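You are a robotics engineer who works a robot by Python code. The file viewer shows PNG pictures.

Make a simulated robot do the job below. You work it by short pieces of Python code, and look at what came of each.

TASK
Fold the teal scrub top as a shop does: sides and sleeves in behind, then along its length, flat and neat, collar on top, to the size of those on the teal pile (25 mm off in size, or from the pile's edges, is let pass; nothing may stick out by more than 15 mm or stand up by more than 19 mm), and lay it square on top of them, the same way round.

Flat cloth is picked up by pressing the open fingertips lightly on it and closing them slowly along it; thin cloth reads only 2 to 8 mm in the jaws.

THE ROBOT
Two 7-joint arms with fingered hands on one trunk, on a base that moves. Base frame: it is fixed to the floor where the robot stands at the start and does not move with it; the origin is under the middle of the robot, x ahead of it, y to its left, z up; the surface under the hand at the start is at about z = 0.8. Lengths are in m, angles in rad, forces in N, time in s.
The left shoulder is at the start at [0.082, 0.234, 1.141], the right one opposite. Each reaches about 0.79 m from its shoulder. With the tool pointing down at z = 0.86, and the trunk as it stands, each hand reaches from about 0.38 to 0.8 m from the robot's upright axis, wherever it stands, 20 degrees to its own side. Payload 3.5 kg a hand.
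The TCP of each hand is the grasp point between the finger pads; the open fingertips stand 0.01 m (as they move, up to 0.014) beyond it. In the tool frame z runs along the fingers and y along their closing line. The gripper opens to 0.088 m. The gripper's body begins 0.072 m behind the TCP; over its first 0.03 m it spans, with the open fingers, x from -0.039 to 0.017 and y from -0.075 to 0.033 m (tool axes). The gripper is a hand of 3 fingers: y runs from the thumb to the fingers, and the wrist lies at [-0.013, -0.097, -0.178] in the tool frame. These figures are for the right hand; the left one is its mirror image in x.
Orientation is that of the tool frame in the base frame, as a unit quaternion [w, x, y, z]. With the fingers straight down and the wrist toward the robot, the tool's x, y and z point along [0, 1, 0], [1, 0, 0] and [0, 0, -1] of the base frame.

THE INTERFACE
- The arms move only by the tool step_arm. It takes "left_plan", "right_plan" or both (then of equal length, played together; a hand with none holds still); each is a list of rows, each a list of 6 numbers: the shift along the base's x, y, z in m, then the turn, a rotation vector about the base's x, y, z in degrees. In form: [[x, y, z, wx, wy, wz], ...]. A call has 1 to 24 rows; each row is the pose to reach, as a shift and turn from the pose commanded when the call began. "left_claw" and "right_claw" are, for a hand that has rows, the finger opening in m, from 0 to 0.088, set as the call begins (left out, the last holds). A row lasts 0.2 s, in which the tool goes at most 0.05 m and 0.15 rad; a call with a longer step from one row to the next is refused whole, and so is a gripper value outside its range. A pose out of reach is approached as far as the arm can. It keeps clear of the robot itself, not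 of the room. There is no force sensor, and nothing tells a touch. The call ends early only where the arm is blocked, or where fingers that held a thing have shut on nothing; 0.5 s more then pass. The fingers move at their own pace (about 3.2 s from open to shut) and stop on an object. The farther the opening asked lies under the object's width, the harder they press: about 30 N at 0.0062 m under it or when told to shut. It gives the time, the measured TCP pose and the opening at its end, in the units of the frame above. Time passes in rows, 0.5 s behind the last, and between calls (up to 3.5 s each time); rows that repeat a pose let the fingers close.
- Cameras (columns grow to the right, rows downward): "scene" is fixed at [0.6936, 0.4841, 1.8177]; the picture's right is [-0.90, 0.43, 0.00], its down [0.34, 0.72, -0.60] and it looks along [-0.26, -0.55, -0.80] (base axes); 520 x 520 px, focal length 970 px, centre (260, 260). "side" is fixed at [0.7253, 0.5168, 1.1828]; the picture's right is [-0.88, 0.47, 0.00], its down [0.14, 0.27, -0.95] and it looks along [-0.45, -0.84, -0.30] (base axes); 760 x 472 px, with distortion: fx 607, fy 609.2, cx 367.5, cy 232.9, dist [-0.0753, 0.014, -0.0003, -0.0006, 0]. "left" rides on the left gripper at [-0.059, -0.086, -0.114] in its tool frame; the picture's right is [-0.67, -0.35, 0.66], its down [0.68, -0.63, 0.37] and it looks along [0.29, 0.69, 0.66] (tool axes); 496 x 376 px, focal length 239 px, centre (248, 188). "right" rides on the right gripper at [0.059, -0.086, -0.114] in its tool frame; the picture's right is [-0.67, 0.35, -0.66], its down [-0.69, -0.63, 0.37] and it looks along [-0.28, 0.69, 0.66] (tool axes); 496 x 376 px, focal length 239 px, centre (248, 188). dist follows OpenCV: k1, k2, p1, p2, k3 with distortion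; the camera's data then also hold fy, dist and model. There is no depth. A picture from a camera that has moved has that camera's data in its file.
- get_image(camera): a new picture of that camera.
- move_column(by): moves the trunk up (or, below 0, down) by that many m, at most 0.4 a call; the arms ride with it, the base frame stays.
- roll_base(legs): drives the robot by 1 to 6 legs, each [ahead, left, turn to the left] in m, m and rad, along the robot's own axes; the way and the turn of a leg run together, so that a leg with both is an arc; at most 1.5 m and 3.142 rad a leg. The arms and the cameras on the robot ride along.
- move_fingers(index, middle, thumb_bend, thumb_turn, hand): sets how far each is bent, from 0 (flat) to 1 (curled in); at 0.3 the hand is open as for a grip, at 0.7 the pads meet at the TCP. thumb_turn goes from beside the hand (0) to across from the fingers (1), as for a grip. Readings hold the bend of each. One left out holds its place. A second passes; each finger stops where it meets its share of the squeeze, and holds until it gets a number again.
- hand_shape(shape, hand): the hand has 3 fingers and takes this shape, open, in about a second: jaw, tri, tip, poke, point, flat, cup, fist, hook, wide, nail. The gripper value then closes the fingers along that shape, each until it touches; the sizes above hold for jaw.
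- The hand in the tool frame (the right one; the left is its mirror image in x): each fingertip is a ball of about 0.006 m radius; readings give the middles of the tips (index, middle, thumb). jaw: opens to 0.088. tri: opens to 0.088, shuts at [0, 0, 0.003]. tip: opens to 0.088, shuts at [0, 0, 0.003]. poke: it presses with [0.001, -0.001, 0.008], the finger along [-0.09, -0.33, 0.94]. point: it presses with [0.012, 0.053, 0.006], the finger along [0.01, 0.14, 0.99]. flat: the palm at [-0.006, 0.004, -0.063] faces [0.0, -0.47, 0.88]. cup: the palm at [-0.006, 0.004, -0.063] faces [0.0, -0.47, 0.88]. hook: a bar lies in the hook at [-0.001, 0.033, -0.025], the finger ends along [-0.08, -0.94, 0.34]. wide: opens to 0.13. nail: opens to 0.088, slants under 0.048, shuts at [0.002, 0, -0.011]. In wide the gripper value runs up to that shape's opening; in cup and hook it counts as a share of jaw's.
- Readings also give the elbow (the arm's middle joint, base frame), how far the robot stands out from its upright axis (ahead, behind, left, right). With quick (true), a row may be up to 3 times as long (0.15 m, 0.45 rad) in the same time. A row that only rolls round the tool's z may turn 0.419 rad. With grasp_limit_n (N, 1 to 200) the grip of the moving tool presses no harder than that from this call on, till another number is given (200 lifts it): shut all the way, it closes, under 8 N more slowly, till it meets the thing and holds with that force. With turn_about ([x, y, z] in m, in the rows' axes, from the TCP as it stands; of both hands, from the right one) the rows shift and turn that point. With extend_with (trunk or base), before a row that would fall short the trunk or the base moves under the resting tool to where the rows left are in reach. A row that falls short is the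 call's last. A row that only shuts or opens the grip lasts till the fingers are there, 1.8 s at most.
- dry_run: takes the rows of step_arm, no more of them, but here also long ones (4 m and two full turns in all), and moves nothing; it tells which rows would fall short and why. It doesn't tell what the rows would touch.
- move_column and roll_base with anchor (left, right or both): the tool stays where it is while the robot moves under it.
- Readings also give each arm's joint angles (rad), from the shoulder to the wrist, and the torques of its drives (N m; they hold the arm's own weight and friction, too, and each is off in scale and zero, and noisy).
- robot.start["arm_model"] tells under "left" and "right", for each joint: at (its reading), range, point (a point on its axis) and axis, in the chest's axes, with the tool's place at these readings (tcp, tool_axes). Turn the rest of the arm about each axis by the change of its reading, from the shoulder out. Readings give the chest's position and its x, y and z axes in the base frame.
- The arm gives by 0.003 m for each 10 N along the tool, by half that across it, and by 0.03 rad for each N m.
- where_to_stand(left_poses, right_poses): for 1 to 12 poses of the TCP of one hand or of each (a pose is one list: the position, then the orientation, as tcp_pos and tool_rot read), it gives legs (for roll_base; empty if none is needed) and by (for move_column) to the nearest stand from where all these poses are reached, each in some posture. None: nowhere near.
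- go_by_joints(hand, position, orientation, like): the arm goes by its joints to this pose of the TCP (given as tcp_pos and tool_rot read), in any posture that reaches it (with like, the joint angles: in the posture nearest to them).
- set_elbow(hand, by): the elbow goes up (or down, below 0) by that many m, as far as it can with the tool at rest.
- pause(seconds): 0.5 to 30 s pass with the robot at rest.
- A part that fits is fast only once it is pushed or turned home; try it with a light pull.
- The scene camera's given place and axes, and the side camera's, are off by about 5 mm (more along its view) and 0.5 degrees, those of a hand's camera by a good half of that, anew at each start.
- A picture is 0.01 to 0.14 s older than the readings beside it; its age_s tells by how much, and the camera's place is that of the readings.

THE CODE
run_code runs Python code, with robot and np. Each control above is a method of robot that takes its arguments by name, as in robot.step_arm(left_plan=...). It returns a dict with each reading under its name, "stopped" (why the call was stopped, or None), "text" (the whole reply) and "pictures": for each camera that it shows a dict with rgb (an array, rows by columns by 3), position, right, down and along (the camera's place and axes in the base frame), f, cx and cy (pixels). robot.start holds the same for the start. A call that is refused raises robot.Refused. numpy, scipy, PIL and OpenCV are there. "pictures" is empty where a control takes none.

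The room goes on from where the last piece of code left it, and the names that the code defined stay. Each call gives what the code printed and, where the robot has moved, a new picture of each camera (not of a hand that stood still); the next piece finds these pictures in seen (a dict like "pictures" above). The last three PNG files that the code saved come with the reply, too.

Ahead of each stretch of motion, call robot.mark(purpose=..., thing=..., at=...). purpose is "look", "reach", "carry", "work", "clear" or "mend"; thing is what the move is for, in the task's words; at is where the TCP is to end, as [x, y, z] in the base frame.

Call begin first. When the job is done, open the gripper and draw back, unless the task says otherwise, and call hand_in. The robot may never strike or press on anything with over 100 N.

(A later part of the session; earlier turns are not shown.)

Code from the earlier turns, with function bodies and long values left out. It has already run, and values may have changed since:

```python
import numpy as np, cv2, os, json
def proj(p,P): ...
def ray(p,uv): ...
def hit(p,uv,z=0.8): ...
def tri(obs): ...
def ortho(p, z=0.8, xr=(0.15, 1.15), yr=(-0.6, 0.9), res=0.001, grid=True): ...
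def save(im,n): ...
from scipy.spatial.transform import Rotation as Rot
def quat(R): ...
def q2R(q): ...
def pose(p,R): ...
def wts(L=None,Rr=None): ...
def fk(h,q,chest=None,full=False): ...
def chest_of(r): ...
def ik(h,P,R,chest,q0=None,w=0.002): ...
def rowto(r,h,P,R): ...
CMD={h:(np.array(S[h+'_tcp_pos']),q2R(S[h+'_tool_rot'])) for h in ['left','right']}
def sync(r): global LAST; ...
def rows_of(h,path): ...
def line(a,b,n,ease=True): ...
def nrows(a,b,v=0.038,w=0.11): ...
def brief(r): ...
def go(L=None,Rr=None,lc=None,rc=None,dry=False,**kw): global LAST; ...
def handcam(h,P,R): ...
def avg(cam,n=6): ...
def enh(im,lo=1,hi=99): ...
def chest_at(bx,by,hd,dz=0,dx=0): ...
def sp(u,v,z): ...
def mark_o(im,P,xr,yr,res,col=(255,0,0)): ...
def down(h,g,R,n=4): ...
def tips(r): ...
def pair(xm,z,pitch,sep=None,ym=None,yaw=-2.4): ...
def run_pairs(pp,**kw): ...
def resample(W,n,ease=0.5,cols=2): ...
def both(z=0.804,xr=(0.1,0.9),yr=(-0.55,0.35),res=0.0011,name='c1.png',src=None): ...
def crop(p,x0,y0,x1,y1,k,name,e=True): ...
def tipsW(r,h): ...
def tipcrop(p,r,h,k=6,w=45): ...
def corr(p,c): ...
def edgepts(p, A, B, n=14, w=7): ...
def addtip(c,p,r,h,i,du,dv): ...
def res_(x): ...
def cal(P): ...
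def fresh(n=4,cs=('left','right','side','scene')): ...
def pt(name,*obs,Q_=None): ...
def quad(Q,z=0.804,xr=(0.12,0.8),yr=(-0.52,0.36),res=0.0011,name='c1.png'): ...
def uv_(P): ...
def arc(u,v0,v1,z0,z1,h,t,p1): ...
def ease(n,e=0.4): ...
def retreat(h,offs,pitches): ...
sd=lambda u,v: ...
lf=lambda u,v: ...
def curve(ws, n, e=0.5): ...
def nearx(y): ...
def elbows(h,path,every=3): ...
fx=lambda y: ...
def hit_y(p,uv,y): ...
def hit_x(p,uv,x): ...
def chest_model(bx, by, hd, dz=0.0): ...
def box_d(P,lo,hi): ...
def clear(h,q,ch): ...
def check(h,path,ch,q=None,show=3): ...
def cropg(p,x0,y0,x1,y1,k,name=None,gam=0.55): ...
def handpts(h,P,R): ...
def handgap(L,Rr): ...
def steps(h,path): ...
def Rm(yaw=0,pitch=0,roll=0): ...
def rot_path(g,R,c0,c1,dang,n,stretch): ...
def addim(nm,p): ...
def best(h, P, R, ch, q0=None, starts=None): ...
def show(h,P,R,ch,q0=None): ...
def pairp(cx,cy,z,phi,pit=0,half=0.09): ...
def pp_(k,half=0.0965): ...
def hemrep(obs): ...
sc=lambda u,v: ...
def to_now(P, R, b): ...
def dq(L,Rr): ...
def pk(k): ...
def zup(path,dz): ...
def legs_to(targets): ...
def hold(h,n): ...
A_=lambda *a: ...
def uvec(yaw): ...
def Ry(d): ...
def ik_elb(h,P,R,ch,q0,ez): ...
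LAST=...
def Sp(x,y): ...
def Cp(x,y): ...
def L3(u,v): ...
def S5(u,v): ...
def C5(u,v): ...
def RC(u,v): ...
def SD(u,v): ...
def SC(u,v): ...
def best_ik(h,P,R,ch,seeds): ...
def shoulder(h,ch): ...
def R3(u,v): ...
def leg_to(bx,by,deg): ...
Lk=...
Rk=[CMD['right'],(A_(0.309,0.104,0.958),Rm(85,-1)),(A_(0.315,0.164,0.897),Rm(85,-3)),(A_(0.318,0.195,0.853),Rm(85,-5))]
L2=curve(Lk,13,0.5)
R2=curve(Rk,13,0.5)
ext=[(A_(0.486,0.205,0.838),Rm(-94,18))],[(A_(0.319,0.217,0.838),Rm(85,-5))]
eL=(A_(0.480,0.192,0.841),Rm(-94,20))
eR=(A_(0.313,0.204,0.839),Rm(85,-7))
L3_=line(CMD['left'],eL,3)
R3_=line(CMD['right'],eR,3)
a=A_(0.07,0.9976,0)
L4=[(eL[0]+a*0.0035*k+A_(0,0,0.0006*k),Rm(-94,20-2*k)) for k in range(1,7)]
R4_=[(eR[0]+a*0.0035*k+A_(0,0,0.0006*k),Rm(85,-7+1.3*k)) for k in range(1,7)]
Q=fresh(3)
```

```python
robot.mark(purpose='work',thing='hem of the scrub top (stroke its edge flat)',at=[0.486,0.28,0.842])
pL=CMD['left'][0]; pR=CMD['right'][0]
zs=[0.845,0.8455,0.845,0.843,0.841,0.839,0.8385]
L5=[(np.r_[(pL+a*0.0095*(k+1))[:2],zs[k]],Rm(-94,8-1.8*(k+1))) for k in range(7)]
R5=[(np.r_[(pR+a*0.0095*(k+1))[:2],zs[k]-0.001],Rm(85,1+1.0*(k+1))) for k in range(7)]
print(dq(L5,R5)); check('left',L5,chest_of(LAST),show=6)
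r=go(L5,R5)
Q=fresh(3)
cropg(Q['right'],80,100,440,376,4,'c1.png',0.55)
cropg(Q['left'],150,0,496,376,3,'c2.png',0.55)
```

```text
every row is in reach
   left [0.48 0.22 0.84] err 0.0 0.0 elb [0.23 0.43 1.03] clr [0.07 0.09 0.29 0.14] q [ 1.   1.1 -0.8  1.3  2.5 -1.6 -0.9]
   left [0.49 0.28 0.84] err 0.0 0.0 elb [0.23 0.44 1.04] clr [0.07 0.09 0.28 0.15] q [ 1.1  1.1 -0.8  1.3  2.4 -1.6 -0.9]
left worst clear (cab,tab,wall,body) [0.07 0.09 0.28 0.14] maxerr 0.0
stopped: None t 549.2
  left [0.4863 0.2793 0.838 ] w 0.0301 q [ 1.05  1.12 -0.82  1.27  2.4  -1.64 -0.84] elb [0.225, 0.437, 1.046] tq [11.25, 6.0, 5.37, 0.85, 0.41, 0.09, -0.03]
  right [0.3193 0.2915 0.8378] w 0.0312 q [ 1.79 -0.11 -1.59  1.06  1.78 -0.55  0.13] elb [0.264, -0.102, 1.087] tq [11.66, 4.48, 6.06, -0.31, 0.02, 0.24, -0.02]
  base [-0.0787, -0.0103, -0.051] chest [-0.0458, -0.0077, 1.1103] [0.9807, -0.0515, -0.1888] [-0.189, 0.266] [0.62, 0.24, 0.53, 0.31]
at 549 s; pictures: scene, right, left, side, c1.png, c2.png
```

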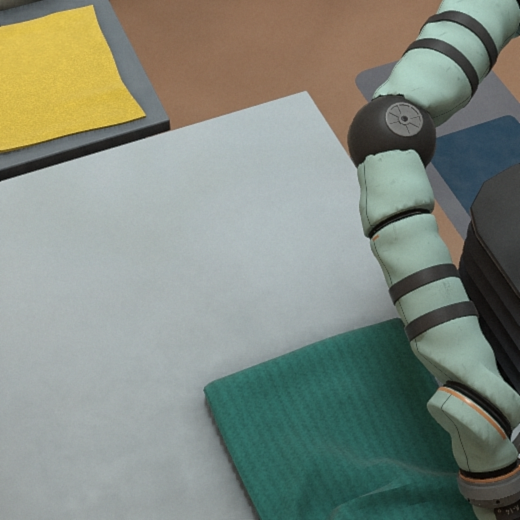

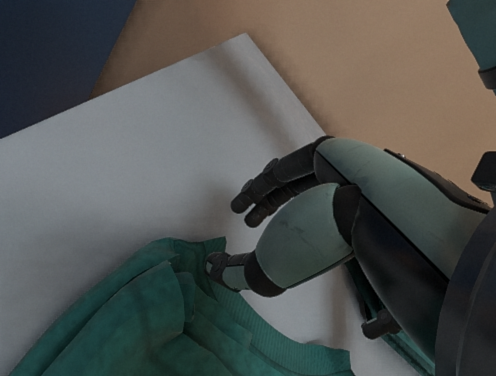

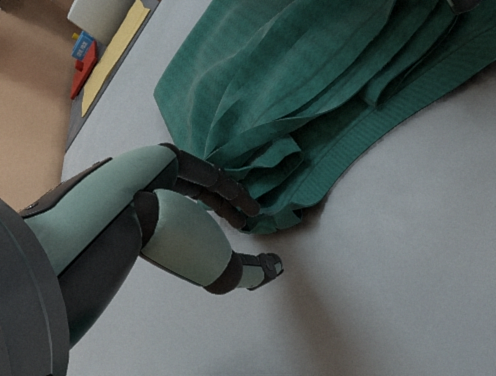

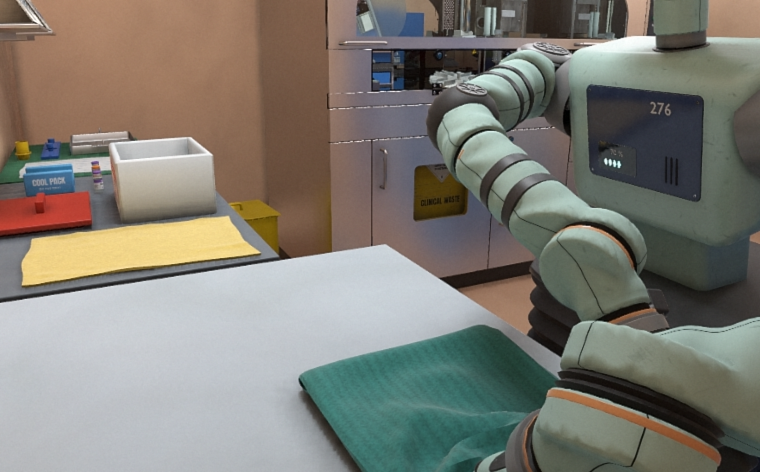

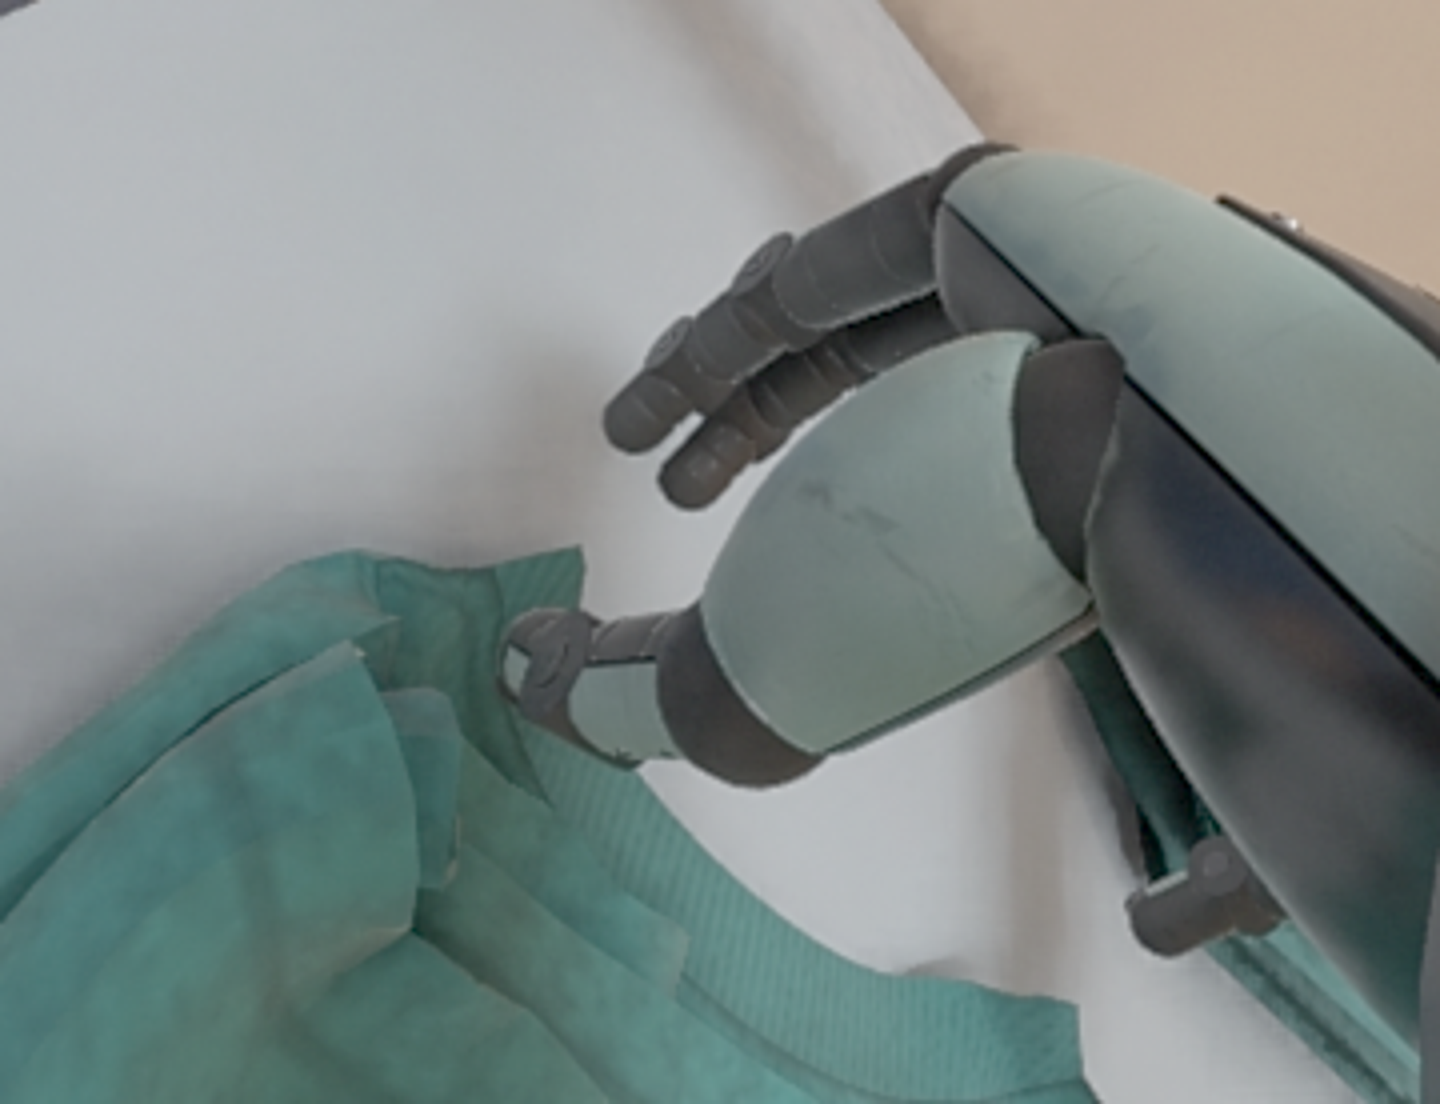

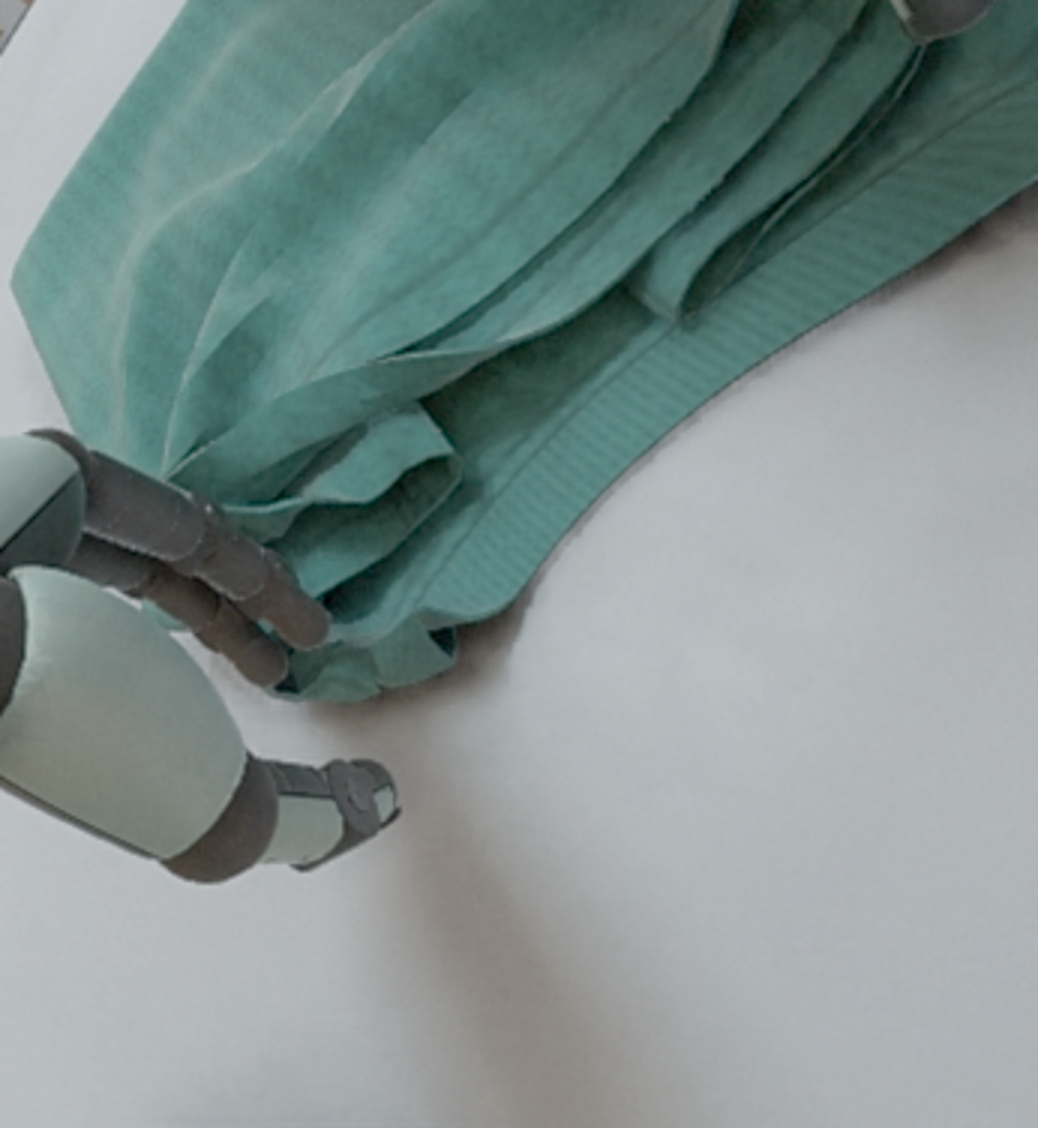

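```python
pL0=A_(0.335,0.19,0.816); pR0=A_(0.455,-0.018,0.816)
RL0=Rm(22,0); RR0=Rm(86,0)
Lh_=curve([CMD['left'],(A_(0.484,0.283,0.872),Rm(-82,0)),(A_(0.43,0.25,0.90),Rm(-35,0)),(pL0+A_(0.003,0.003,0.06),RL0)],19,0.25)
Rh_=curve([CMD['right'],(A_(0.322,0.275,0.872),Rm(85,6)),(A_(0.365,0.12,0.895),Rm(86,2)),(pR0+A_(-0.005,0.008,0.06),RR0)],16,0.4)
Rh_=Rh_+[Rh_[-1]]*3
print(dq(Lh_,Rh_)); print(steps('left',Lh_),steps('right',Rh_)); handgap(Lh_,Rh_)
check('left',Lh_,chest_of(LAST),show=6); check('right',Rh_,chest_of(LAST),show=6)
C0=A_(0.389,0.115,0); C1=A_(0.45,0.06,0); DA=-74
def rigid(P,R,k):
    Rz=Rot.from_euler('z',DA*k,degrees=True).as_matrix()
    return (C0+(C1-C0)*k+Rz@(P-C0),Rz@R)
ks=[0.5-0.5*np.cos(np.pi*t) for t in np.linspace(0,1,21)[1:]]
ks=list(0.5*np.array(ks)+0.5*np.linspace(0,1,21)[1:])
Ld=[rigid(pL0,RL0,k) for k in ks]; Rd=[rigid(pR0,RR0,k) for k in ks]
check('left',Lh_+Ld,chest_of(LAST),show=10); check('right',Rh_+Rd,chest_of(LAST),show=10); handgap(Ld[::3],Rd[::3])
print(dq([Lh_[-1],(pL0,RL0)]+Ld[3::4],[Rh_[-1],(pR0,RR0)]+Rd[3::4]))
```

```text
every row is in reach
left 19 max step 0.015 0.121
right 19 max step 0.03 0.016
True True
hand gap [0.076 0.072 0.069 0.066 0.062 0.059 0.058 0.062 0.067 0.075 0.083 0.095
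 0.108 0.122 0.135 0.146 0.144 0.143 0.142]
   left [0.49 0.28 0.85] err 0.0 0.0 elb [0.22 0.45 1.05] clr [0.07 0.11 0.27 0.15] q [ 1.   1.1 -0.8  1.3  2.4 -1.6 -0.8]
   left [0.46 0.27 0.9 ] err 0.0 0.0 elb [0.16 0.5  1.1 ] clr [0.06 0.14 0.22 0.17] q [ 0.9  1.4 -0.8  1.8  2.  -1.  -0.1]
   left [0.4  0.23 0.9 ] err 0.0 0.0 elb [0.15 0.5  1.11] clr [0.06 0.15 0.22 0.17] q [ 0.9  1.5 -0.8  2.3  1.3 -1.3  1.4]
   left [0.34 0.19 0.88] err 0.001 0.1 elb [0.18 0.43 0.95] clr [0.03 0.06 0.29 0.13] q [ 0.7  0.9 -0.6  2.5  1.7 -2.8  2.7]
left worst clear (cab,tab,wall,body) [0.03 0.06 0.22 0.13] maxerr 0.0011
   right [0.32 0.29 0.85] err 0.0 0.0 elb [ 0.27 -0.1   1.1 ] clr [0.29 0.09 0.52 0.01] q [ 1.8 -0.1 -1.6  1.1  1.8 -0.6  0.1]
   right [0.35 0.17 0.89] err 0.0 0.0 elb [ 0.3  -0.21  1.14] clr [0.37 0.14 0.62 0.05] q [ 1.9  0.3 -1.6  1.5  1.9 -0.7  0.2]
   right [0.42 0.03 0.89] err 0.0 0.0 elb [ 0.29 -0.32  1.13] clr [0.5  0.13 0.75 0.09] q [ 1.7  0.6 -1.5  1.6  2.1 -0.9 -0.2]
   right [ 0.45 -0.01  0.88] err 0.0 0.0 elb [ 0.29 -0.34  1.11] clr [0.54 0.12 0.79 0.09] q [ 1.6  0.7 -1.4  1.4  2.2 -1.  -0.4]
right worst clear (cab,tab,wall,body) [0.29 0.09 0.52 0.01] maxerr 0.0
   left [0.49 0.28 0.85] err 0.0 0.0 elb [0.22 0.45 1.05] clr [0.07 0.11 0.27 0.15] q [ 1.   1.1 -0.8  1.3  2.4 -1.6 -0.8]
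   left [0.42 0.24 0.9 ] err 0.0 0.0 elb [0.14 0.5  1.11] clr [0.06 0.15 0.22 0.17] q [ 0.9  1.5 -0.8  2.2  1.4 -1.   0.9]
   left [0.34 0.19 0.82] err 0.0 0.0 elb [0.16 0.44 0.94] clr [0.02 0.06 0.28 0.14] q [ 0.6  1.  -0.7  2.4  1.2 -2.3  2.3]
   left [0.44 0.17 0.82] err 0.0 0.0 elb [0.18 0.45 0.98] clr [0.04 0.06 0.27 0.15] q [ 0.7  1.  -0.7  2.   1.2 -1.3  1. ]
   left [0.51 0.13 0.82] err 0.0 0.0 elb [0.23 0.4  0.98] clr [0.06 0.06 0.32 0.13] q [ 0.9  0.9 -0.7  1.6  1.5 -1.2  0.2]
left worst clear (cab,tab,wall,body) [0.02 0.05 0.22 0.13] maxerr 0.0011
   right [0.32 0.29 0.85] err 0.0 0.0 elb [ 0.27 -0.1   1.1 ] clr [0.29 0.09 0.52 0.01] q [ 1.8 -0.1 -1.6  1.1  1.8 -0.6  0.1]
   right [0.39 0.07 0.89] err 0.0 0.0 elb [ 0.3  -0.29  1.14] clr [0.46 0.14 0.72 0.08] q [ 1.8  0.6 -1.5  1.6  2.  -0.8 -0.1]
   right [ 0.45 -0.03  0.82] err 0.0 0.0 elb [ 0.28 -0.34  1.08] clr [0.54 0.06 0.81 0.1 ] q [ 1.5  0.7 -1.5  1.4  2.1 -0.8 -0.4]
   right [ 0.38 -0.06  0.82] err 0.0 0.0 elb [ 0.26 -0.4   1.07] clr [0.5  0.06 0.83 0.12] q [ 1.4  0.9 -1.5  2.1  1.  -1.1  1.3]
   right [ 0.34 -0.04  0.82] err 0.0 0.0 elb [ 0.27 -0.35  1.05] clr [0.42 0.06 0.79 0.1 ] q [ 1.4  0.7 -1.5  2.2  1.1 -1.7  2.2]
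right worst clear (cab,tab,wall,body) [0.29 0.06 0.52 0.01] maxerr 0.0
hand gap [0.15 0.15 0.15 0.15 0.15 0.15 0.15]
every row is in reach
at 549 s; pictures: scene, side
```

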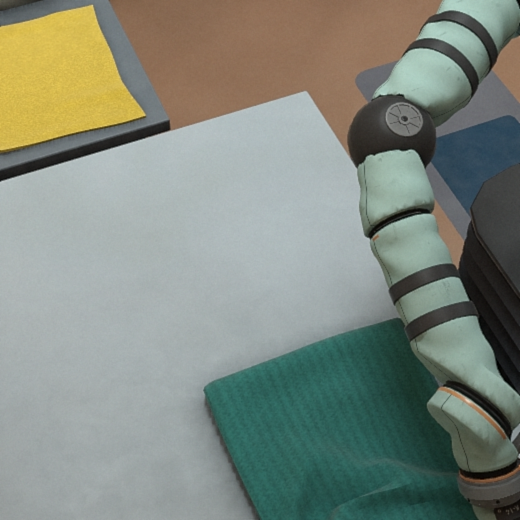

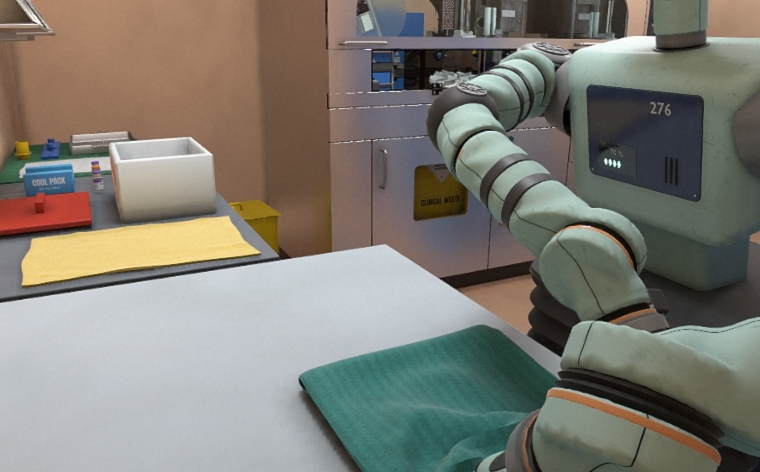

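```python
RL0=Rm(-8,0); RR0=Rm(94,0)
Lh_=curve([CMD['left'],(A_(0.484,0.283,0.872),Rm(-84,0)),(A_(0.43,0.25,0.90),Rm(-50,0)),(pL0+A_(0.003,0.003,0.06),RL0)],16,0.25)
Rh_=curve([CMD['right'],(A_(0.322,0.275,0.872),Rm(85,6)),(A_(0.365,0.12,0.895),Rm(88,2)),(pR0+A_(-0.005,0.008,0.06),RR0)],14,0.4)
Rh_=Rh_+[Rh_[-1]]*2
Ld=[rigid(pL0,RL0,k) for k in ks]; Rd=[rigid(pR0,RR0,k) for k in ks]
ok=dq(Lh_,Rh_); print(ok); print(steps('left',Lh_),steps('right',Rh_)); handgap(Lh_,Rh_)
check('left',Lh_+Ld,chest_of(LAST),show=9); check('right',Rh_+Rd,chest_of(LAST),show=9)
robot.mark(purpose='reach',thing='folded scrub top (to turn it on the table)',at=[0.335,0.19,0.816])
r=go(Lh_,Rh_)
Q=fresh(4)
quad(Q,0.82,(0.2,0.6),(-0.15,0.38),0.0007,'c1.png')
cropg(Q['side'],270,250,700,472,3,'c3.png',0.6)
```

```text
every row is in reach
left 16 max step 0.016 0.107
right 16 max step 0.034 0.021
True True
hand gap [0.076 0.074 0.07  0.064 0.059 0.057 0.06  0.065 0.075 0.084 0.093 0.105
 0.119 0.133 0.133 0.134]
   left [0.49 0.28 0.85] err 0.0 0.0 elb [0.22 0.45 1.05] clr [0.07 0.11 0.27 0.15] q [ 1.   1.1 -0.8  1.3  2.4 -1.6 -0.8]
   left [0.41 0.24 0.9 ] err 0.0 0.0 elb [0.14 0.51 1.12] clr [0.06 0.15 0.21 0.17] q [ 0.9  1.6 -0.8  2.1  1.6 -0.9  0.5]
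   left [0.35 0.19 0.82] err 0.0 0.0 elb [0.08 0.42 0.88] clr [-0.02  0.03  0.3   0.13] q [ 0.3  0.7 -0.3  2.4  1.1 -1.8  1.1]
   left [0.44 0.17 0.82] err 0.0 0.0 elb [0.17 0.4  0.91] clr [0.03 0.02 0.32 0.13] q [ 0.6  0.7 -0.3  1.8  1.5 -1.6  0.2]
   left [0.51 0.13 0.82] err 0.0 0.0 elb [0.24 0.34 0.94] clr [0.07 0.05 0.38 0.11] q [ 0.9  0.6 -0.3  1.3  1.8 -1.8 -0.4]
left worst clear (cab,tab,wall,body) [-0.02  0.02  0.21  0.11] maxerr 0.0036
   right [0.32 0.28 0.86] err 0.0 0.0 elb [ 0.27 -0.1   1.1 ] clr [0.29 0.1  0.52 0.01] q [ 1.8 -0.1 -1.6  1.1  1.8 -0.6  0.1]
   right [0.4  0.06 0.89] err 0.0 0.0 elb [ 0.3  -0.3   1.12] clr [0.47 0.14 0.72 0.08] q [ 1.7  0.6 -1.5  1.6  2.1 -0.9 -0.2]
   right [ 0.44 -0.03  0.82] err 0.0 0.0 elb [ 0.28 -0.35  1.07] clr [0.54 0.06 0.82 0.1 ] q [ 1.5  0.7 -1.4  1.4  2.1 -0.9 -0.5]
   right [ 0.38 -0.06  0.82] err 0.0 0.0 elb [ 0.25 -0.41  1.07] clr [0.51 0.06 0.83 0.12] q [ 1.4  0.9 -1.5  2.   1.1 -0.9  1.1]
   right [ 0.34 -0.04  0.82] err 0.0 0.0 elb [ 0.27 -0.37  1.04] clr [0.44 0.06 0.79 0.11] q [ 1.4  0.7 -1.4  2.2  1.  -1.6  2. ]
right worst clear (cab,tab,wall,body) [0.29 0.06 0.52 0.01] maxerr 0.0
stopped: None t 553.6
  left [0.338  0.1929 0.8759] w 0.0301 q [ 0.43  0.89 -0.25  2.52  1.34 -2.13  1.58] elb [0.12, 0.44, 0.919] tq [6.01, 4.63, 3.5, 2.12, -0.05, 0.04, 0.0]
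  right [ 0.4495 -0.0107  0.8763] w 0.0312 q [ 1.6   0.65 -1.38  1.39  2.29 -1.08 -0.52] elb [0.29, -0.332, 1.1] tq [13.78, 4.13, 6.79, -0.05, 0.21, 0.19, -0.06]
  base [-0.0787, -0.0103, -0.051] chest [-0.0461, -0.0093, 1.1094] [0.9805, -0.0512, -0.1895] [-0.189, 0.266] [0.61, 0.24, 0.53, 0.37]
at 554 s; pictures: scene, right, left, side, c1.png, c3.png
```

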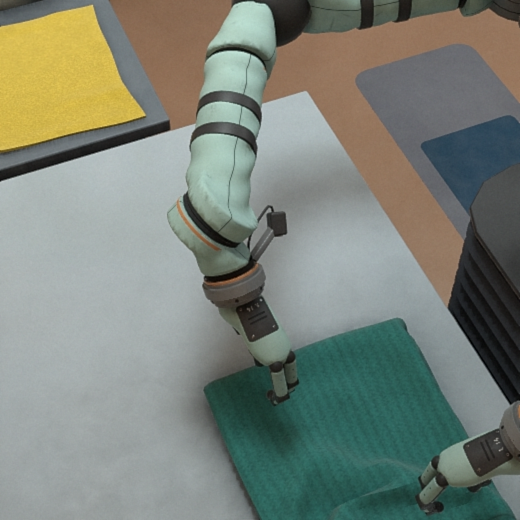

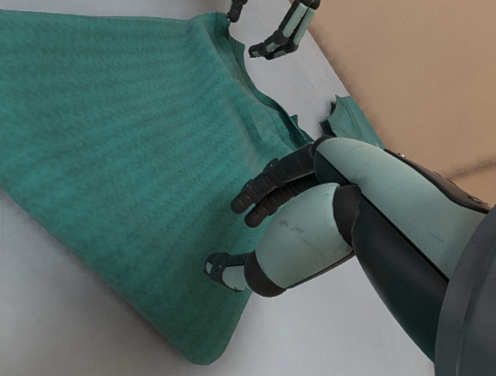

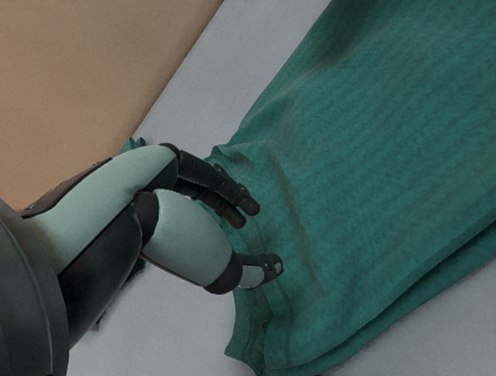

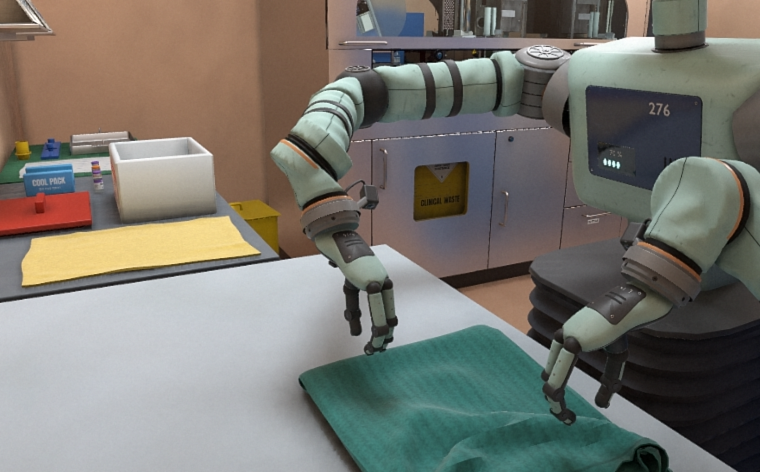

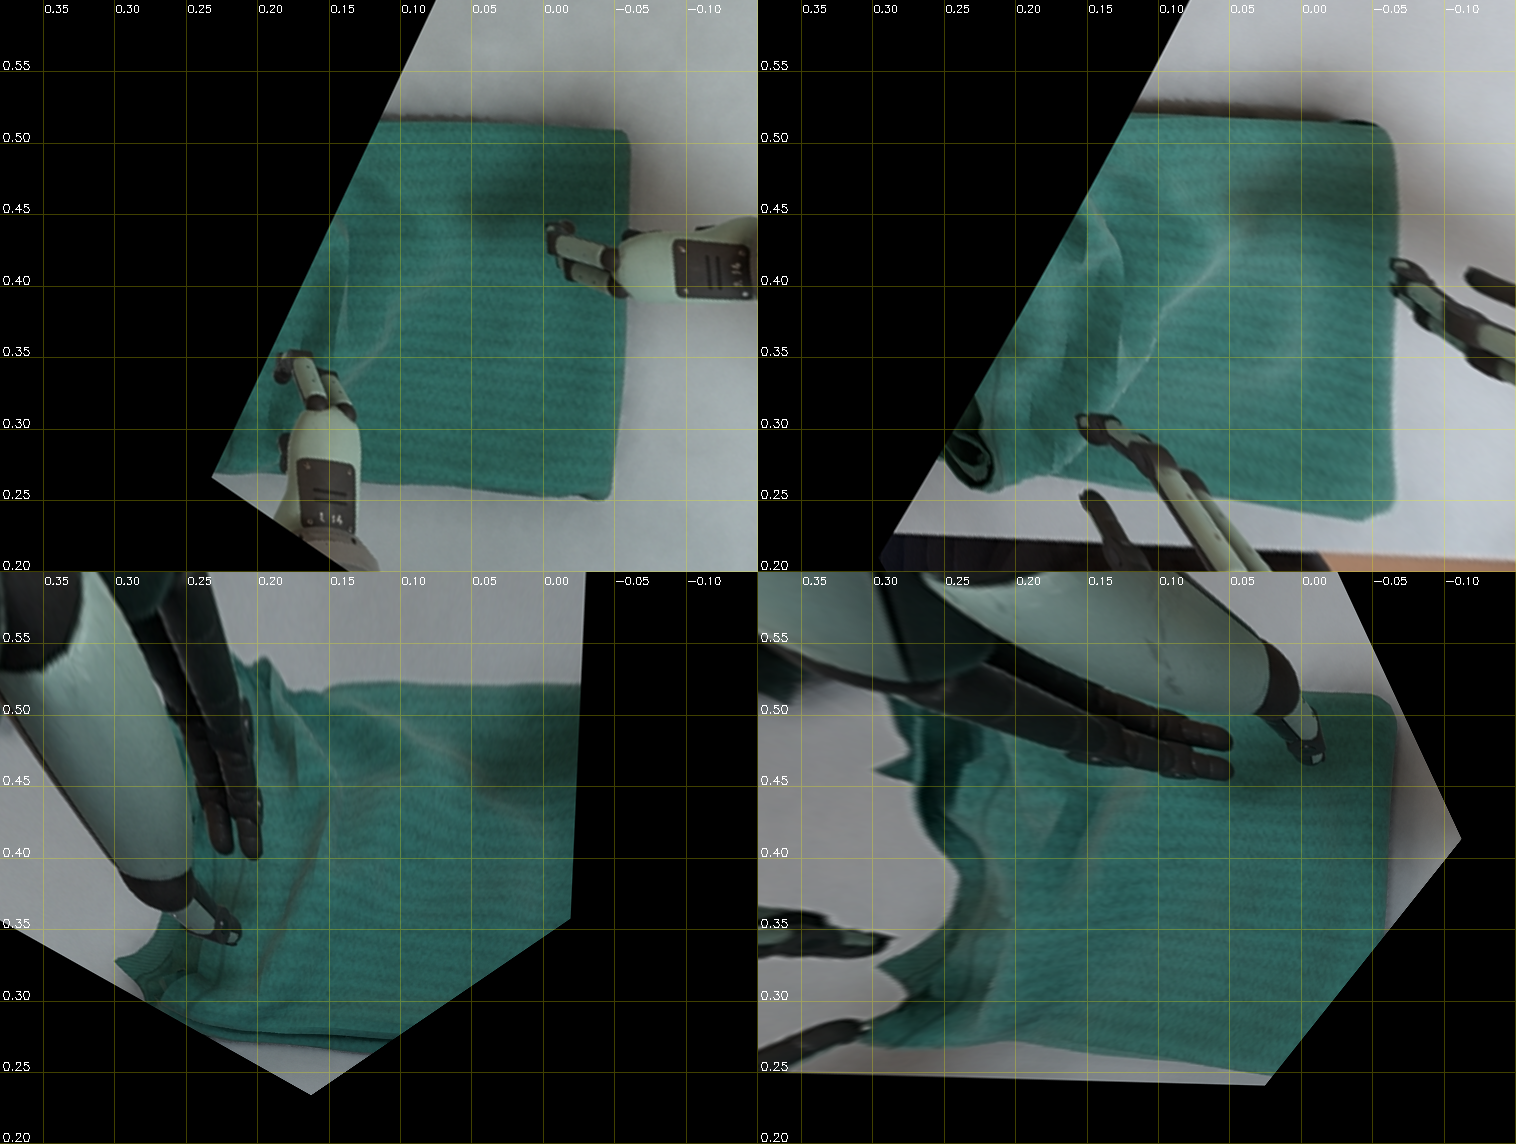

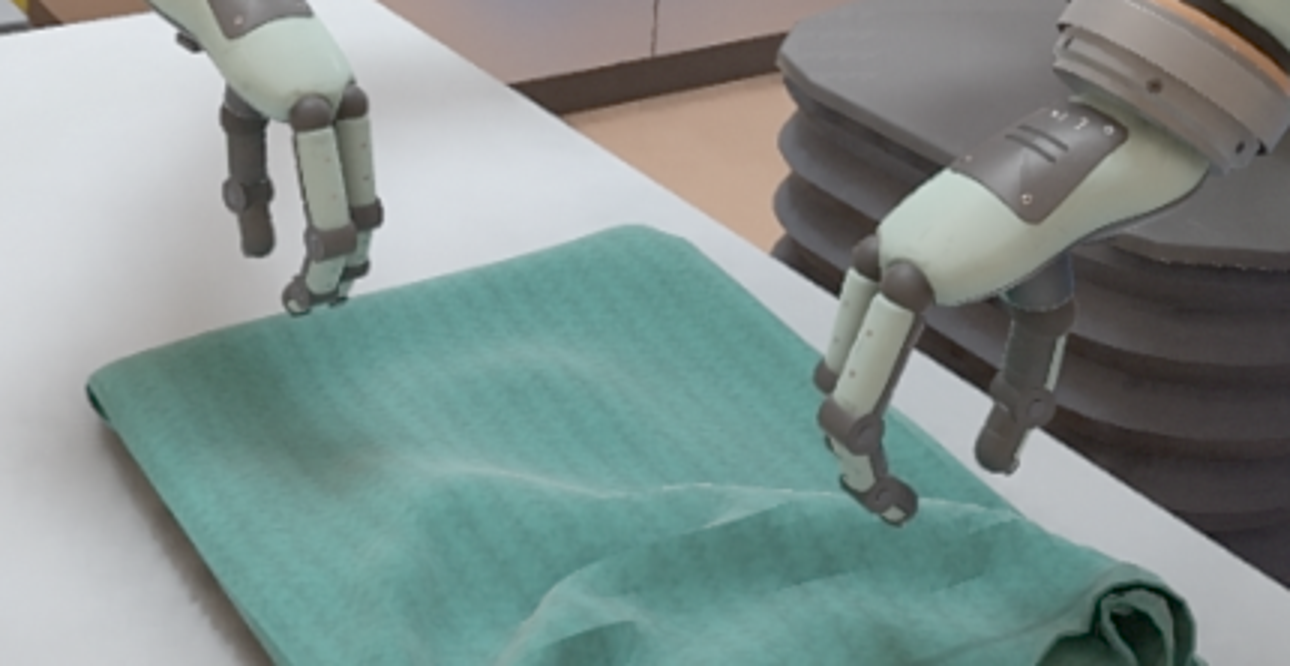

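```python
ch=chest_of(LAST); q=np.array(LAST['left_joint angles'],float)
print('now',np.round(clear('left',q,ch),3))
for ez in [0.95,1.0,1.05,1.1,1.15,1.2]:
    o=ik_elb('left',CMD['left'][0],CMD['left'][1],ch,q,ez)
    q=o[0] if isinstance(o,tuple) else o
    P,T,pts=fk('left',q,ch,full=True)
    print(ez,np.round(pts[3],3),np.round(clear('left',q,ch),3),np.round(q,2),np.round(np.linalg.norm(P-CMD['left'][0]),4))
    if ez in (1.15,1.2):
        check('left',line(CMD['left'],(pL0,RL0),3)+Ld,ch,q=q,show=8)
```

```text
Traceback (most recent call last):
  File "code210", line 3, in <module>
    print('now',np.round(clear('left',q,ch),3))
                ~~~~~~~~^^^^^^^^^^^^^^^^^^^^^^
ValueError: setting an array element with a sequence. The requested array has an inhomogeneous shape after 1 dimensions. The detected shape was (2,) + inhomogeneous part.
at 554 s; pictures: none, as the robot has not moved
```

```python
print('now',clear('left',q,ch))
for ez in [0.95,1.0,1.05,1.1,1.15,1.2]:
    o=ik_elb('left',CMD['left'][0],CMD['left'][1],ch,q,ez)
    q=o[0] if isinstance(o,tuple) else o
    P,T,pts=fk('left',q,ch,full=True)
    print(ez,np.round(pts[3],3),np.round(clear('left',q,ch)[0],3),np.round(q,2),np.round(np.linalg.norm(P-CMD['left'][0]),4))
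    if ez in (1.15,1.2):
        check('left',line(CMD['left'],(pL0,RL0),3)+Ld,ch,q=q,show=8)
```

```text
now (array([0.  , 0.05, 0.28, 0.14]), array([0.12, 0.44, 0.92]))
0.95 [0.131 0.46  0.949] [0.01 0.07 0.26 0.15] [ 0.48  1.01 -0.34  2.49  1.33 -2.    1.6 ] 0.003
1.0 [0.143 0.48  0.998] [0.02 0.12 0.24 0.16] [ 0.59  1.18 -0.49  2.49  1.29 -1.82  1.66] 0.004
1.05 [0.154 0.49  1.047] [0.04 0.13 0.23 0.16] [ 0.74  1.32 -0.68  2.49  1.26 -1.65  1.71] 0.0054
1.1 [0.166 0.49  1.095] [0.06 0.13 0.23 0.16] [ 0.98  1.44 -0.97  2.49  1.2  -1.49  1.77] 0.0072
1.15 [0.181 0.48  1.148] [0.08 0.12 0.24 0.16] [ 1.39  1.5  -1.45  2.49  1.11 -1.32  1.86] 0.0089
   left [0.34 0.19 0.86] err 0.001 0.2 elb [0.13 0.47 0.97] clr [0.01 0.09 0.25 0.15] q [ 0.5  1.1 -0.5  2.5  1.2 -1.8  1.6]
   left [0.38 0.19 0.82] err 0.0 0.0 elb [0.13 0.47 0.97] clr [0.01 0.06 0.25 0.16] q [ 0.5  1.1 -0.5  2.2  1.1 -1.4  1. ]
   left [0.47 0.16 0.82] err 0.0 0.0 elb [0.2  0.42 0.97] clr [0.05 0.06 0.3  0.14] q [ 0.8  0.9 -0.6  1.7  1.7 -1.3 -0.1]
   left [0.51 0.13 0.82] err 0.0 0.0 elb [0.25 0.36 0.97] clr [0.07 0.06 0.36 0.12] q [ 1.   0.8 -0.6  1.3  2.  -1.5 -0.5]
left worst clear (cab,tab,wall,body) [0.   0.06 0.25 0.12] maxerr 0.0015
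1.2 [0.196 0.456 1.206] [0.11 0.12 0.26 0.15] [ 1.89  1.46 -2.05  2.49  0.96 -1.14  2.01] 0.008
   left [0.34 0.19 0.86] err 0.002 0.4 elb [0.23 0.4  1.26] clr [0.12 0.11 0.32 0.12] q [ 2.2  1.2 -2.5  2.5  0.6 -1.   2.4]
   left [0.38 0.19 0.82] err 0.0 0.0 elb [0.25 0.4  1.23] clr [0.12 0.06 0.32 0.12] q [ 2.1  1.2 -2.5  2.3  0.3 -0.6  2.2]
   left [0.47 0.16 0.82] err 0.0 0.0 elb [0.27 0.37 1.2 ] clr [0.11 0.06 0.35 0.12] q [ 1.9  1.1 -2.3  1.7 -0.2  0.3  1.7]
   left [0.51 0.13 0.82] err 0.0 0.0 elb [0.3  0.34 1.17] clr [0.11 0.06 0.38 0.11] q [ 1.8  0.9 -2.2  1.3 -0.3  0.7  1.4]
left worst clear (cab,tab,wall,body) [0.11 0.06 0.32 0.11] maxerr 0.0032
at 554 s; pictures: none, as the robot has not moved
```

```python
r=robot.set_elbow(hand='left',by=0.22); LAST=r; brief(r)
pL0=A_(0.345,0.195,0.8165); RL0=Rm(-12,0); pR0=A_(0.455,-0.014,0.8165)
Ld=[rigid(pL0,RL0,k) for k in ks]; Rd=[rigid(pR0,RR0,k) for k in ks]
check('left',line(CMD['left'],(pL0,RL0),4)+Ld,chest_of(LAST),show=6)
```

```text
stopped: None t 554.1
  left [0.3382 0.1928 0.8759] w 0.0301 q [ 0.43  0.89 -0.25  2.52  1.34 -2.13  1.58] elb [0.12, 0.44, 0.919] tq [5.42, 4.51, 3.66, 2.16, -0.06, 0.02, -0.01]
  right [ 0.4496 -0.0107  0.8762] w 0.0312 q [ 1.6   0.65 -1.38  1.39  2.29 -1.08 -0.52] elb [0.29, -0.332, 1.1] tq [14.14, 4.76, 6.8, 0.31, 0.22, 0.18, -0.04]
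  base [-0.0787, -0.0103, -0.051] chest [-0.046, -0.0093, 1.1094] [0.9805, -0.0513, -0.1896] [-0.189, 0.266] [0.61, 0.24, 0.53, 0.37]
   left [0.34 0.19 0.86] err 0.0 0.0 elb [0.11 0.44 0.91] clr [-0.    0.04  0.28  0.14] q [ 0.4  0.9 -0.3  2.5  1.3 -2.1  1.5]
   left [0.36 0.19 0.82] err 0.0 0.0 elb [0.09 0.44 0.9 ] clr [-0.01  0.05  0.28  0.14] q [ 0.3  0.9 -0.3  2.3  1.1 -1.7  1. ]
   left [0.42 0.18 0.82] err 0.0 0.0 elb [0.14 0.43 0.92] clr [0.01 0.04 0.29 0.14] q [ 0.5  0.8 -0.3  2.   1.4 -1.5  0.4]
   left [0.48 0.15 0.82] err 0.0 0.0 elb [0.22 0.37 0.93] clr [0.05 0.05 0.35 0.12] q [ 0.8  0.7 -0.4  1.5  1.8 -1.6 -0.2]
   left [0.51 0.12 0.82] err 0.0 0.0 elb [0.26 0.33 0.95] clr [0.08 0.07 0.39 0.11] q [ 1.   0.6 -0.4  1.2  1.9 -1.7 -0.5]
left worst clear (cab,tab,wall,body) [-0.02  0.04  0.28  0.11] maxerr 0.0
at 554 s; pictures: scene, side
```

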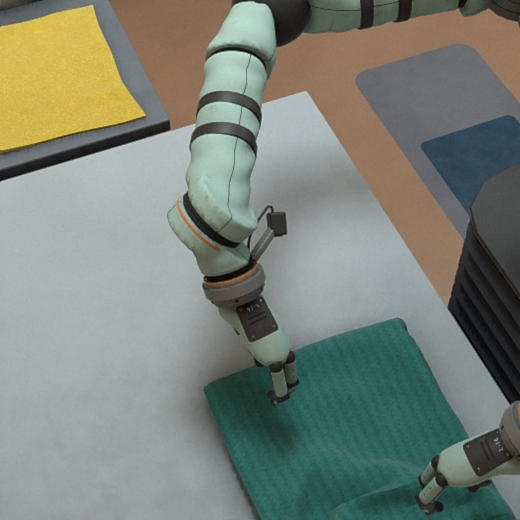

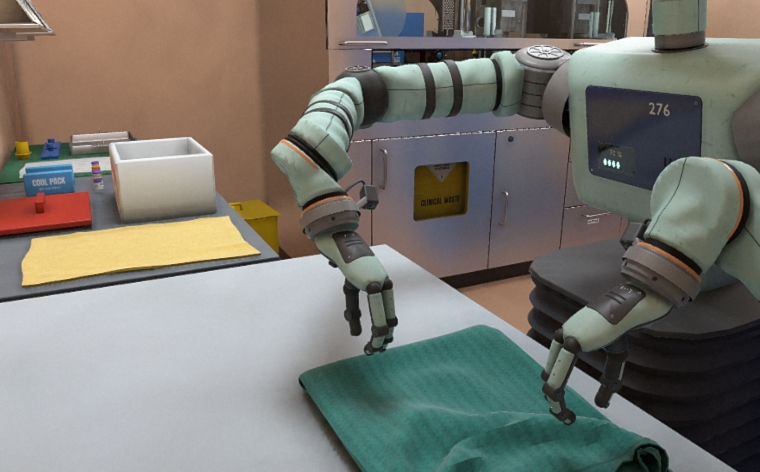

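```python
print(r['text'][:600])
for tgt in [(A_(0.375,0.175,0.868),Rm(-10,0)),(A_(0.38,0.17,0.862),Rm(-8,0))]:
    check('left',line(CMD['left'],tgt,4),chest_of(LAST),show=1)
```

```text
clock: 554.1
left_tcp_pos: [0.3382, 0.1928, 0.8759]
left_tool_rot: [0.001, 0.755, 0.656, 0.001]
left_width: 0.0301
left_shape: jaw
left_bend: [0.56, 0.56, 0.56, 1.0]
left_fingertips: [[-0.0052, 0.021, 0.0036], [0.0093, 0.0209, 0.0035], [-0.0002, -0.0225, 0.0021]]
left_joint angles: [0.428, 0.887, -0.253, 2.52, 1.342, -2.129, 1.58]
left_joint torques: [5.42, 4.51, 3.66, 2.16, -0.06, 0.02, -0.01]
left_elbow: [0.12, 0.44, 0.919]
left hand out of reach, approached as far as the arm can: row 1
right_tcp_pos: [0.4496, -0.0107, 0.8762]
right_tool_rot: [0.002, -0.033, 0.999, 0.001]
right_width: 0.0312
   left [0.35 0.19 0.87] err 0.0 0.0 elb [0.13 0.44 0.92] clr [0.   0.04 0.28 0.14] q [ 0.5  0.9 -0.3  2.5  1.3 -2.1  1.5]
   left [0.36 0.18 0.87] err 0.0 0.0 elb [0.13 0.43 0.91] clr [0.01 0.04 0.29 0.14] q [ 0.5  0.8 -0.3  2.4  1.3 -2.1  1.5]
   left [0.37 0.18 0.87] err 0.0 0.0 elb [0.14 0.42 0.91] clr [0.01 0.03 0.3  0.14] q [ 0.5  0.8 -0.3  2.4  1.3 -2.1  1.5]
   left [0.38 0.18 0.87] err 0.0 0.0 elb [0.15 0.42 0.91] clr [0.02 0.03 0.3  0.13] q [ 0.5  0.8 -0.3  2.4  1.3 -2.1  1.5]
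left worst clear (cab,tab,wall,body) [0.   0.03 0.28 0.13] maxerr 0.0
   left [0.35 0.19 0.87] err 0.0 0.0 elb [0.13 0.43 0.91] clr [0.01 0.04 0.29 0.14] q [ 0.5  0.9 -0.3  2.5  1.3 -2.1  1.6]
   left [0.36 0.18 0.87] err 0.0 0.0 elb [0.14 0.43 0.91] clr [0.01 0.03 0.29 0.14] q [ 0.5  0.8 -0.3  2.4  1.3 -2.1  1.5]
   left [0.37 0.17 0.86] err 0.0 0.0 elb [0.14 0.42 0.91] clr [0.02 0.03 0.3  0.13] q [ 0.5  0.8 -0.3  2.4  1.3 -2.1  1.5]
   left [0.38 0.17 0.86] err 0.0 0.0 elb [0.15 0.41 0.91] clr [0.02 0.02 0.31 0.13] q [ 0.5  0.8 -0.3  2.3  1.2 -2.1  1.5]
left worst clear (cab,tab,wall,body) [0.01 0.02 0.29 0.13] maxerr 0.0
at 554 s; pictures: none, as the robot has not moved
```

```python
RL0=Rm(-10,0)
r=go(line(CMD['left'],(A_(0.375,0.18,0.872),RL0),3),None)
r=robot.set_elbow(hand='left',by=0.25); LAST=r; brief(r)
pL0=A_(0.375,0.18,0.8175); pR0=A_(0.455,-0.014,0.8175)
Ld=[rigid(pL0,RL0,k) for k in ks]; Rd=[rigid(pR0,RR0,k) for k in ks]
check('left',line(CMD['left'],(pL0,RL0),4)+Ld,chest_of(LAST),show=6); handgap(Ld[::3],Rd[::3])
```

```text
stopped: None t 555.2
  left [0.375  0.1795 0.8717] w 0.0301 q [ 0.52  0.83 -0.3   2.38  1.31 -2.08  1.48] elb [0.146, 0.423, 0.916] tq [6.32, 4.28, 4.04, 2.48, -0.1, 0.03, 0.03]
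  right [ 0.4497 -0.0108  0.8763] w 0.0312 q [ 1.6   0.65 -1.38  1.39  2.29 -1.08 -0.52] elb [0.29, -0.332, 1.1] tq [13.97, 4.98, 6.87, 0.3, 0.24, 0.19, -0.06]
  base [-0.0787, -0.0103, -0.051] chest [-0.0457, -0.0094, 1.1094] [0.9805, -0.0512, -0.1899] [-0.189, 0.266] [0.61, 0.24, 0.52, 0.37]
stopped: None t 557.1
  left [0.3748 0.1793 0.8725] w 0.0301 q [ 1.58  1.44 -1.64  2.42  1.05 -1.24  1.87] elb [0.201, 0.462, 1.164] tq [7.62, 2.57, 4.73, 0.13, -0.02, -0.1, -0.01]
  right [ 0.4508 -0.0107  0.8763] w 0.0312 q [ 1.6   0.65 -1.38  1.39  2.29 -1.08 -0.52] elb [0.291, -0.332, 1.1] tq [13.94, 4.64, 6.8, 0.44, 0.18, 0.25, -0.03]
  base [-0.0787, -0.0103, -0.051] chest [-0.0449, -0.0094, 1.1084] [0.9802, -0.0512, -0.1915] [-0.189, 0.266] [0.61, 0.24, 0.56, 0.37]
   left [0.38 0.18 0.86] err 0.0 0.0 elb [0.21 0.46 1.15] clr [0.09 0.11 0.26 0.15] q [ 1.5  1.4 -1.7  2.4  1.  -1.2  1.9]
   left [0.39 0.18 0.82] err 0.0 0.0 elb [0.22 0.46 1.13] clr [0.09 0.07 0.26 0.15] q [ 1.5  1.3 -1.7  2.3  0.8 -1.   1.7]
   left [0.44 0.15 0.82] err 0.0 0.0 elb [0.24 0.43 1.15] clr [0.1  0.07 0.29 0.14] q [ 1.6  1.3 -1.9  2.   1.1 -0.5  0.9]
   left [0.49 0.12 0.82] err 0.0 0.0 elb [0.28 0.39 1.11] clr [0.1  0.07 0.33 0.13] q [ 1.5  1.1 -1.6  1.6  2.1 -0.6 -0.4]
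   left [0.51 0.09 0.82] err 0.0 0.0 elb [0.3  0.36 1.08] clr [0.1  0.07 0.36 0.12] q [ 1.5  0.9 -1.5  1.3  2.4 -1.  -0.7]
left worst clear (cab,tab,wall,body) [0.09 0.07 0.26 0.12] maxerr 0.0001
hand gap [0.114 0.114 0.114 0.114 0.114 0.114 0.114]
at 557 s; pictures: scene, left, side
```

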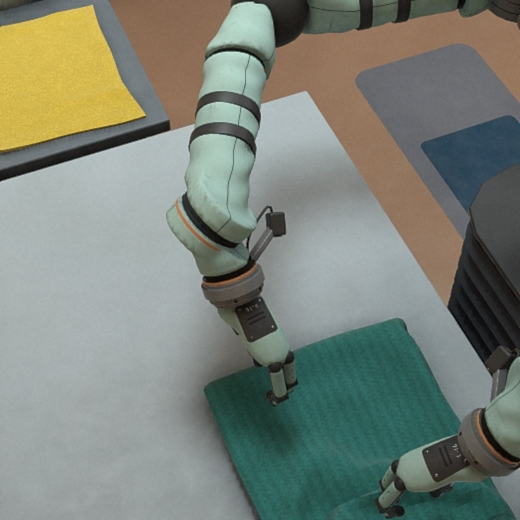

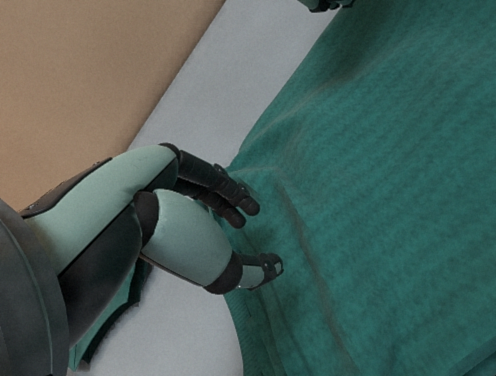

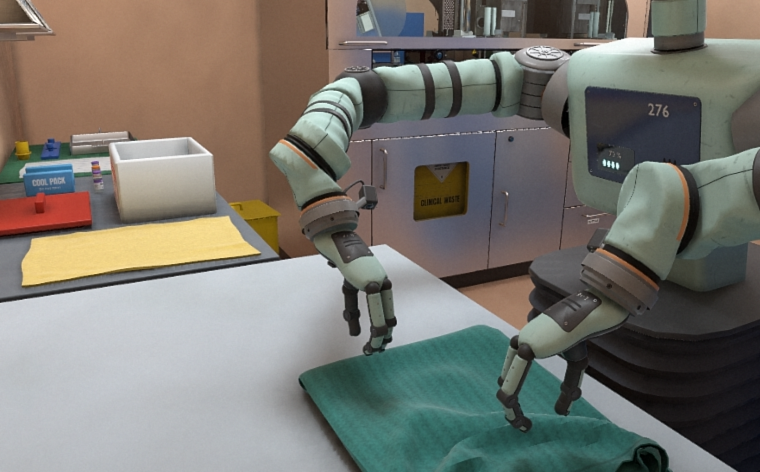

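```python
r=go(line(CMD['left'],(pL0,RL0),6),line(CMD['right'],(pR0,RR0),6))
tips(r)
Q=fresh(3)
cropg(Q['side'],270,250,700,472,3,'c3.png',0.6)
```

```text
stopped: None t 558.8
  left [0.3749 0.1795 0.8196] w 0.0301 q [ 1.42  1.35 -1.66  2.35  0.85 -1.21  1.93] elb [0.214, 0.457, 1.129] tq [6.16, 2.73, 2.53, 0.66, 0.46, 0.11, -0.07]
  right [ 0.4545 -0.0144  0.8188] w 0.0315 q [ 1.5   0.59 -1.39  1.29  2.25 -1.03 -0.64] elb [0.288, -0.323, 1.064] tq [12.4, 4.1, 5.37, -0.16, -0.02, -0.2, -0.12]
  base [-0.0787, -0.0103, -0.051] chest [-0.047, -0.0094, 1.11] [0.9808, -0.0512, -0.1881] [-0.189, 0.266] [0.61, 0.24, 0.55, 0.36]
left [[-0.0052, 0.021, 0.0036], [0.0093, 0.0209, 0.0035], [0.0007, -0.0208, 0.0025]] [0.56, 0.56, 0.56, 1.0] [ 0.   0.  -0.3] [-0.0001 -0.0005  0.0021]
right [[0.0049, 0.0212, 0.0032], [-0.0086, 0.0208, 0.0025], [-0.0006, -0.0217, 0.0015]] [0.56, 0.56, 0.55, 1.0] [ 0.24 -0.22 -0.1 ] [-0.0005 -0.0004  0.0013]
at 559 s; pictures: scene, right, left, side, c3.png
```

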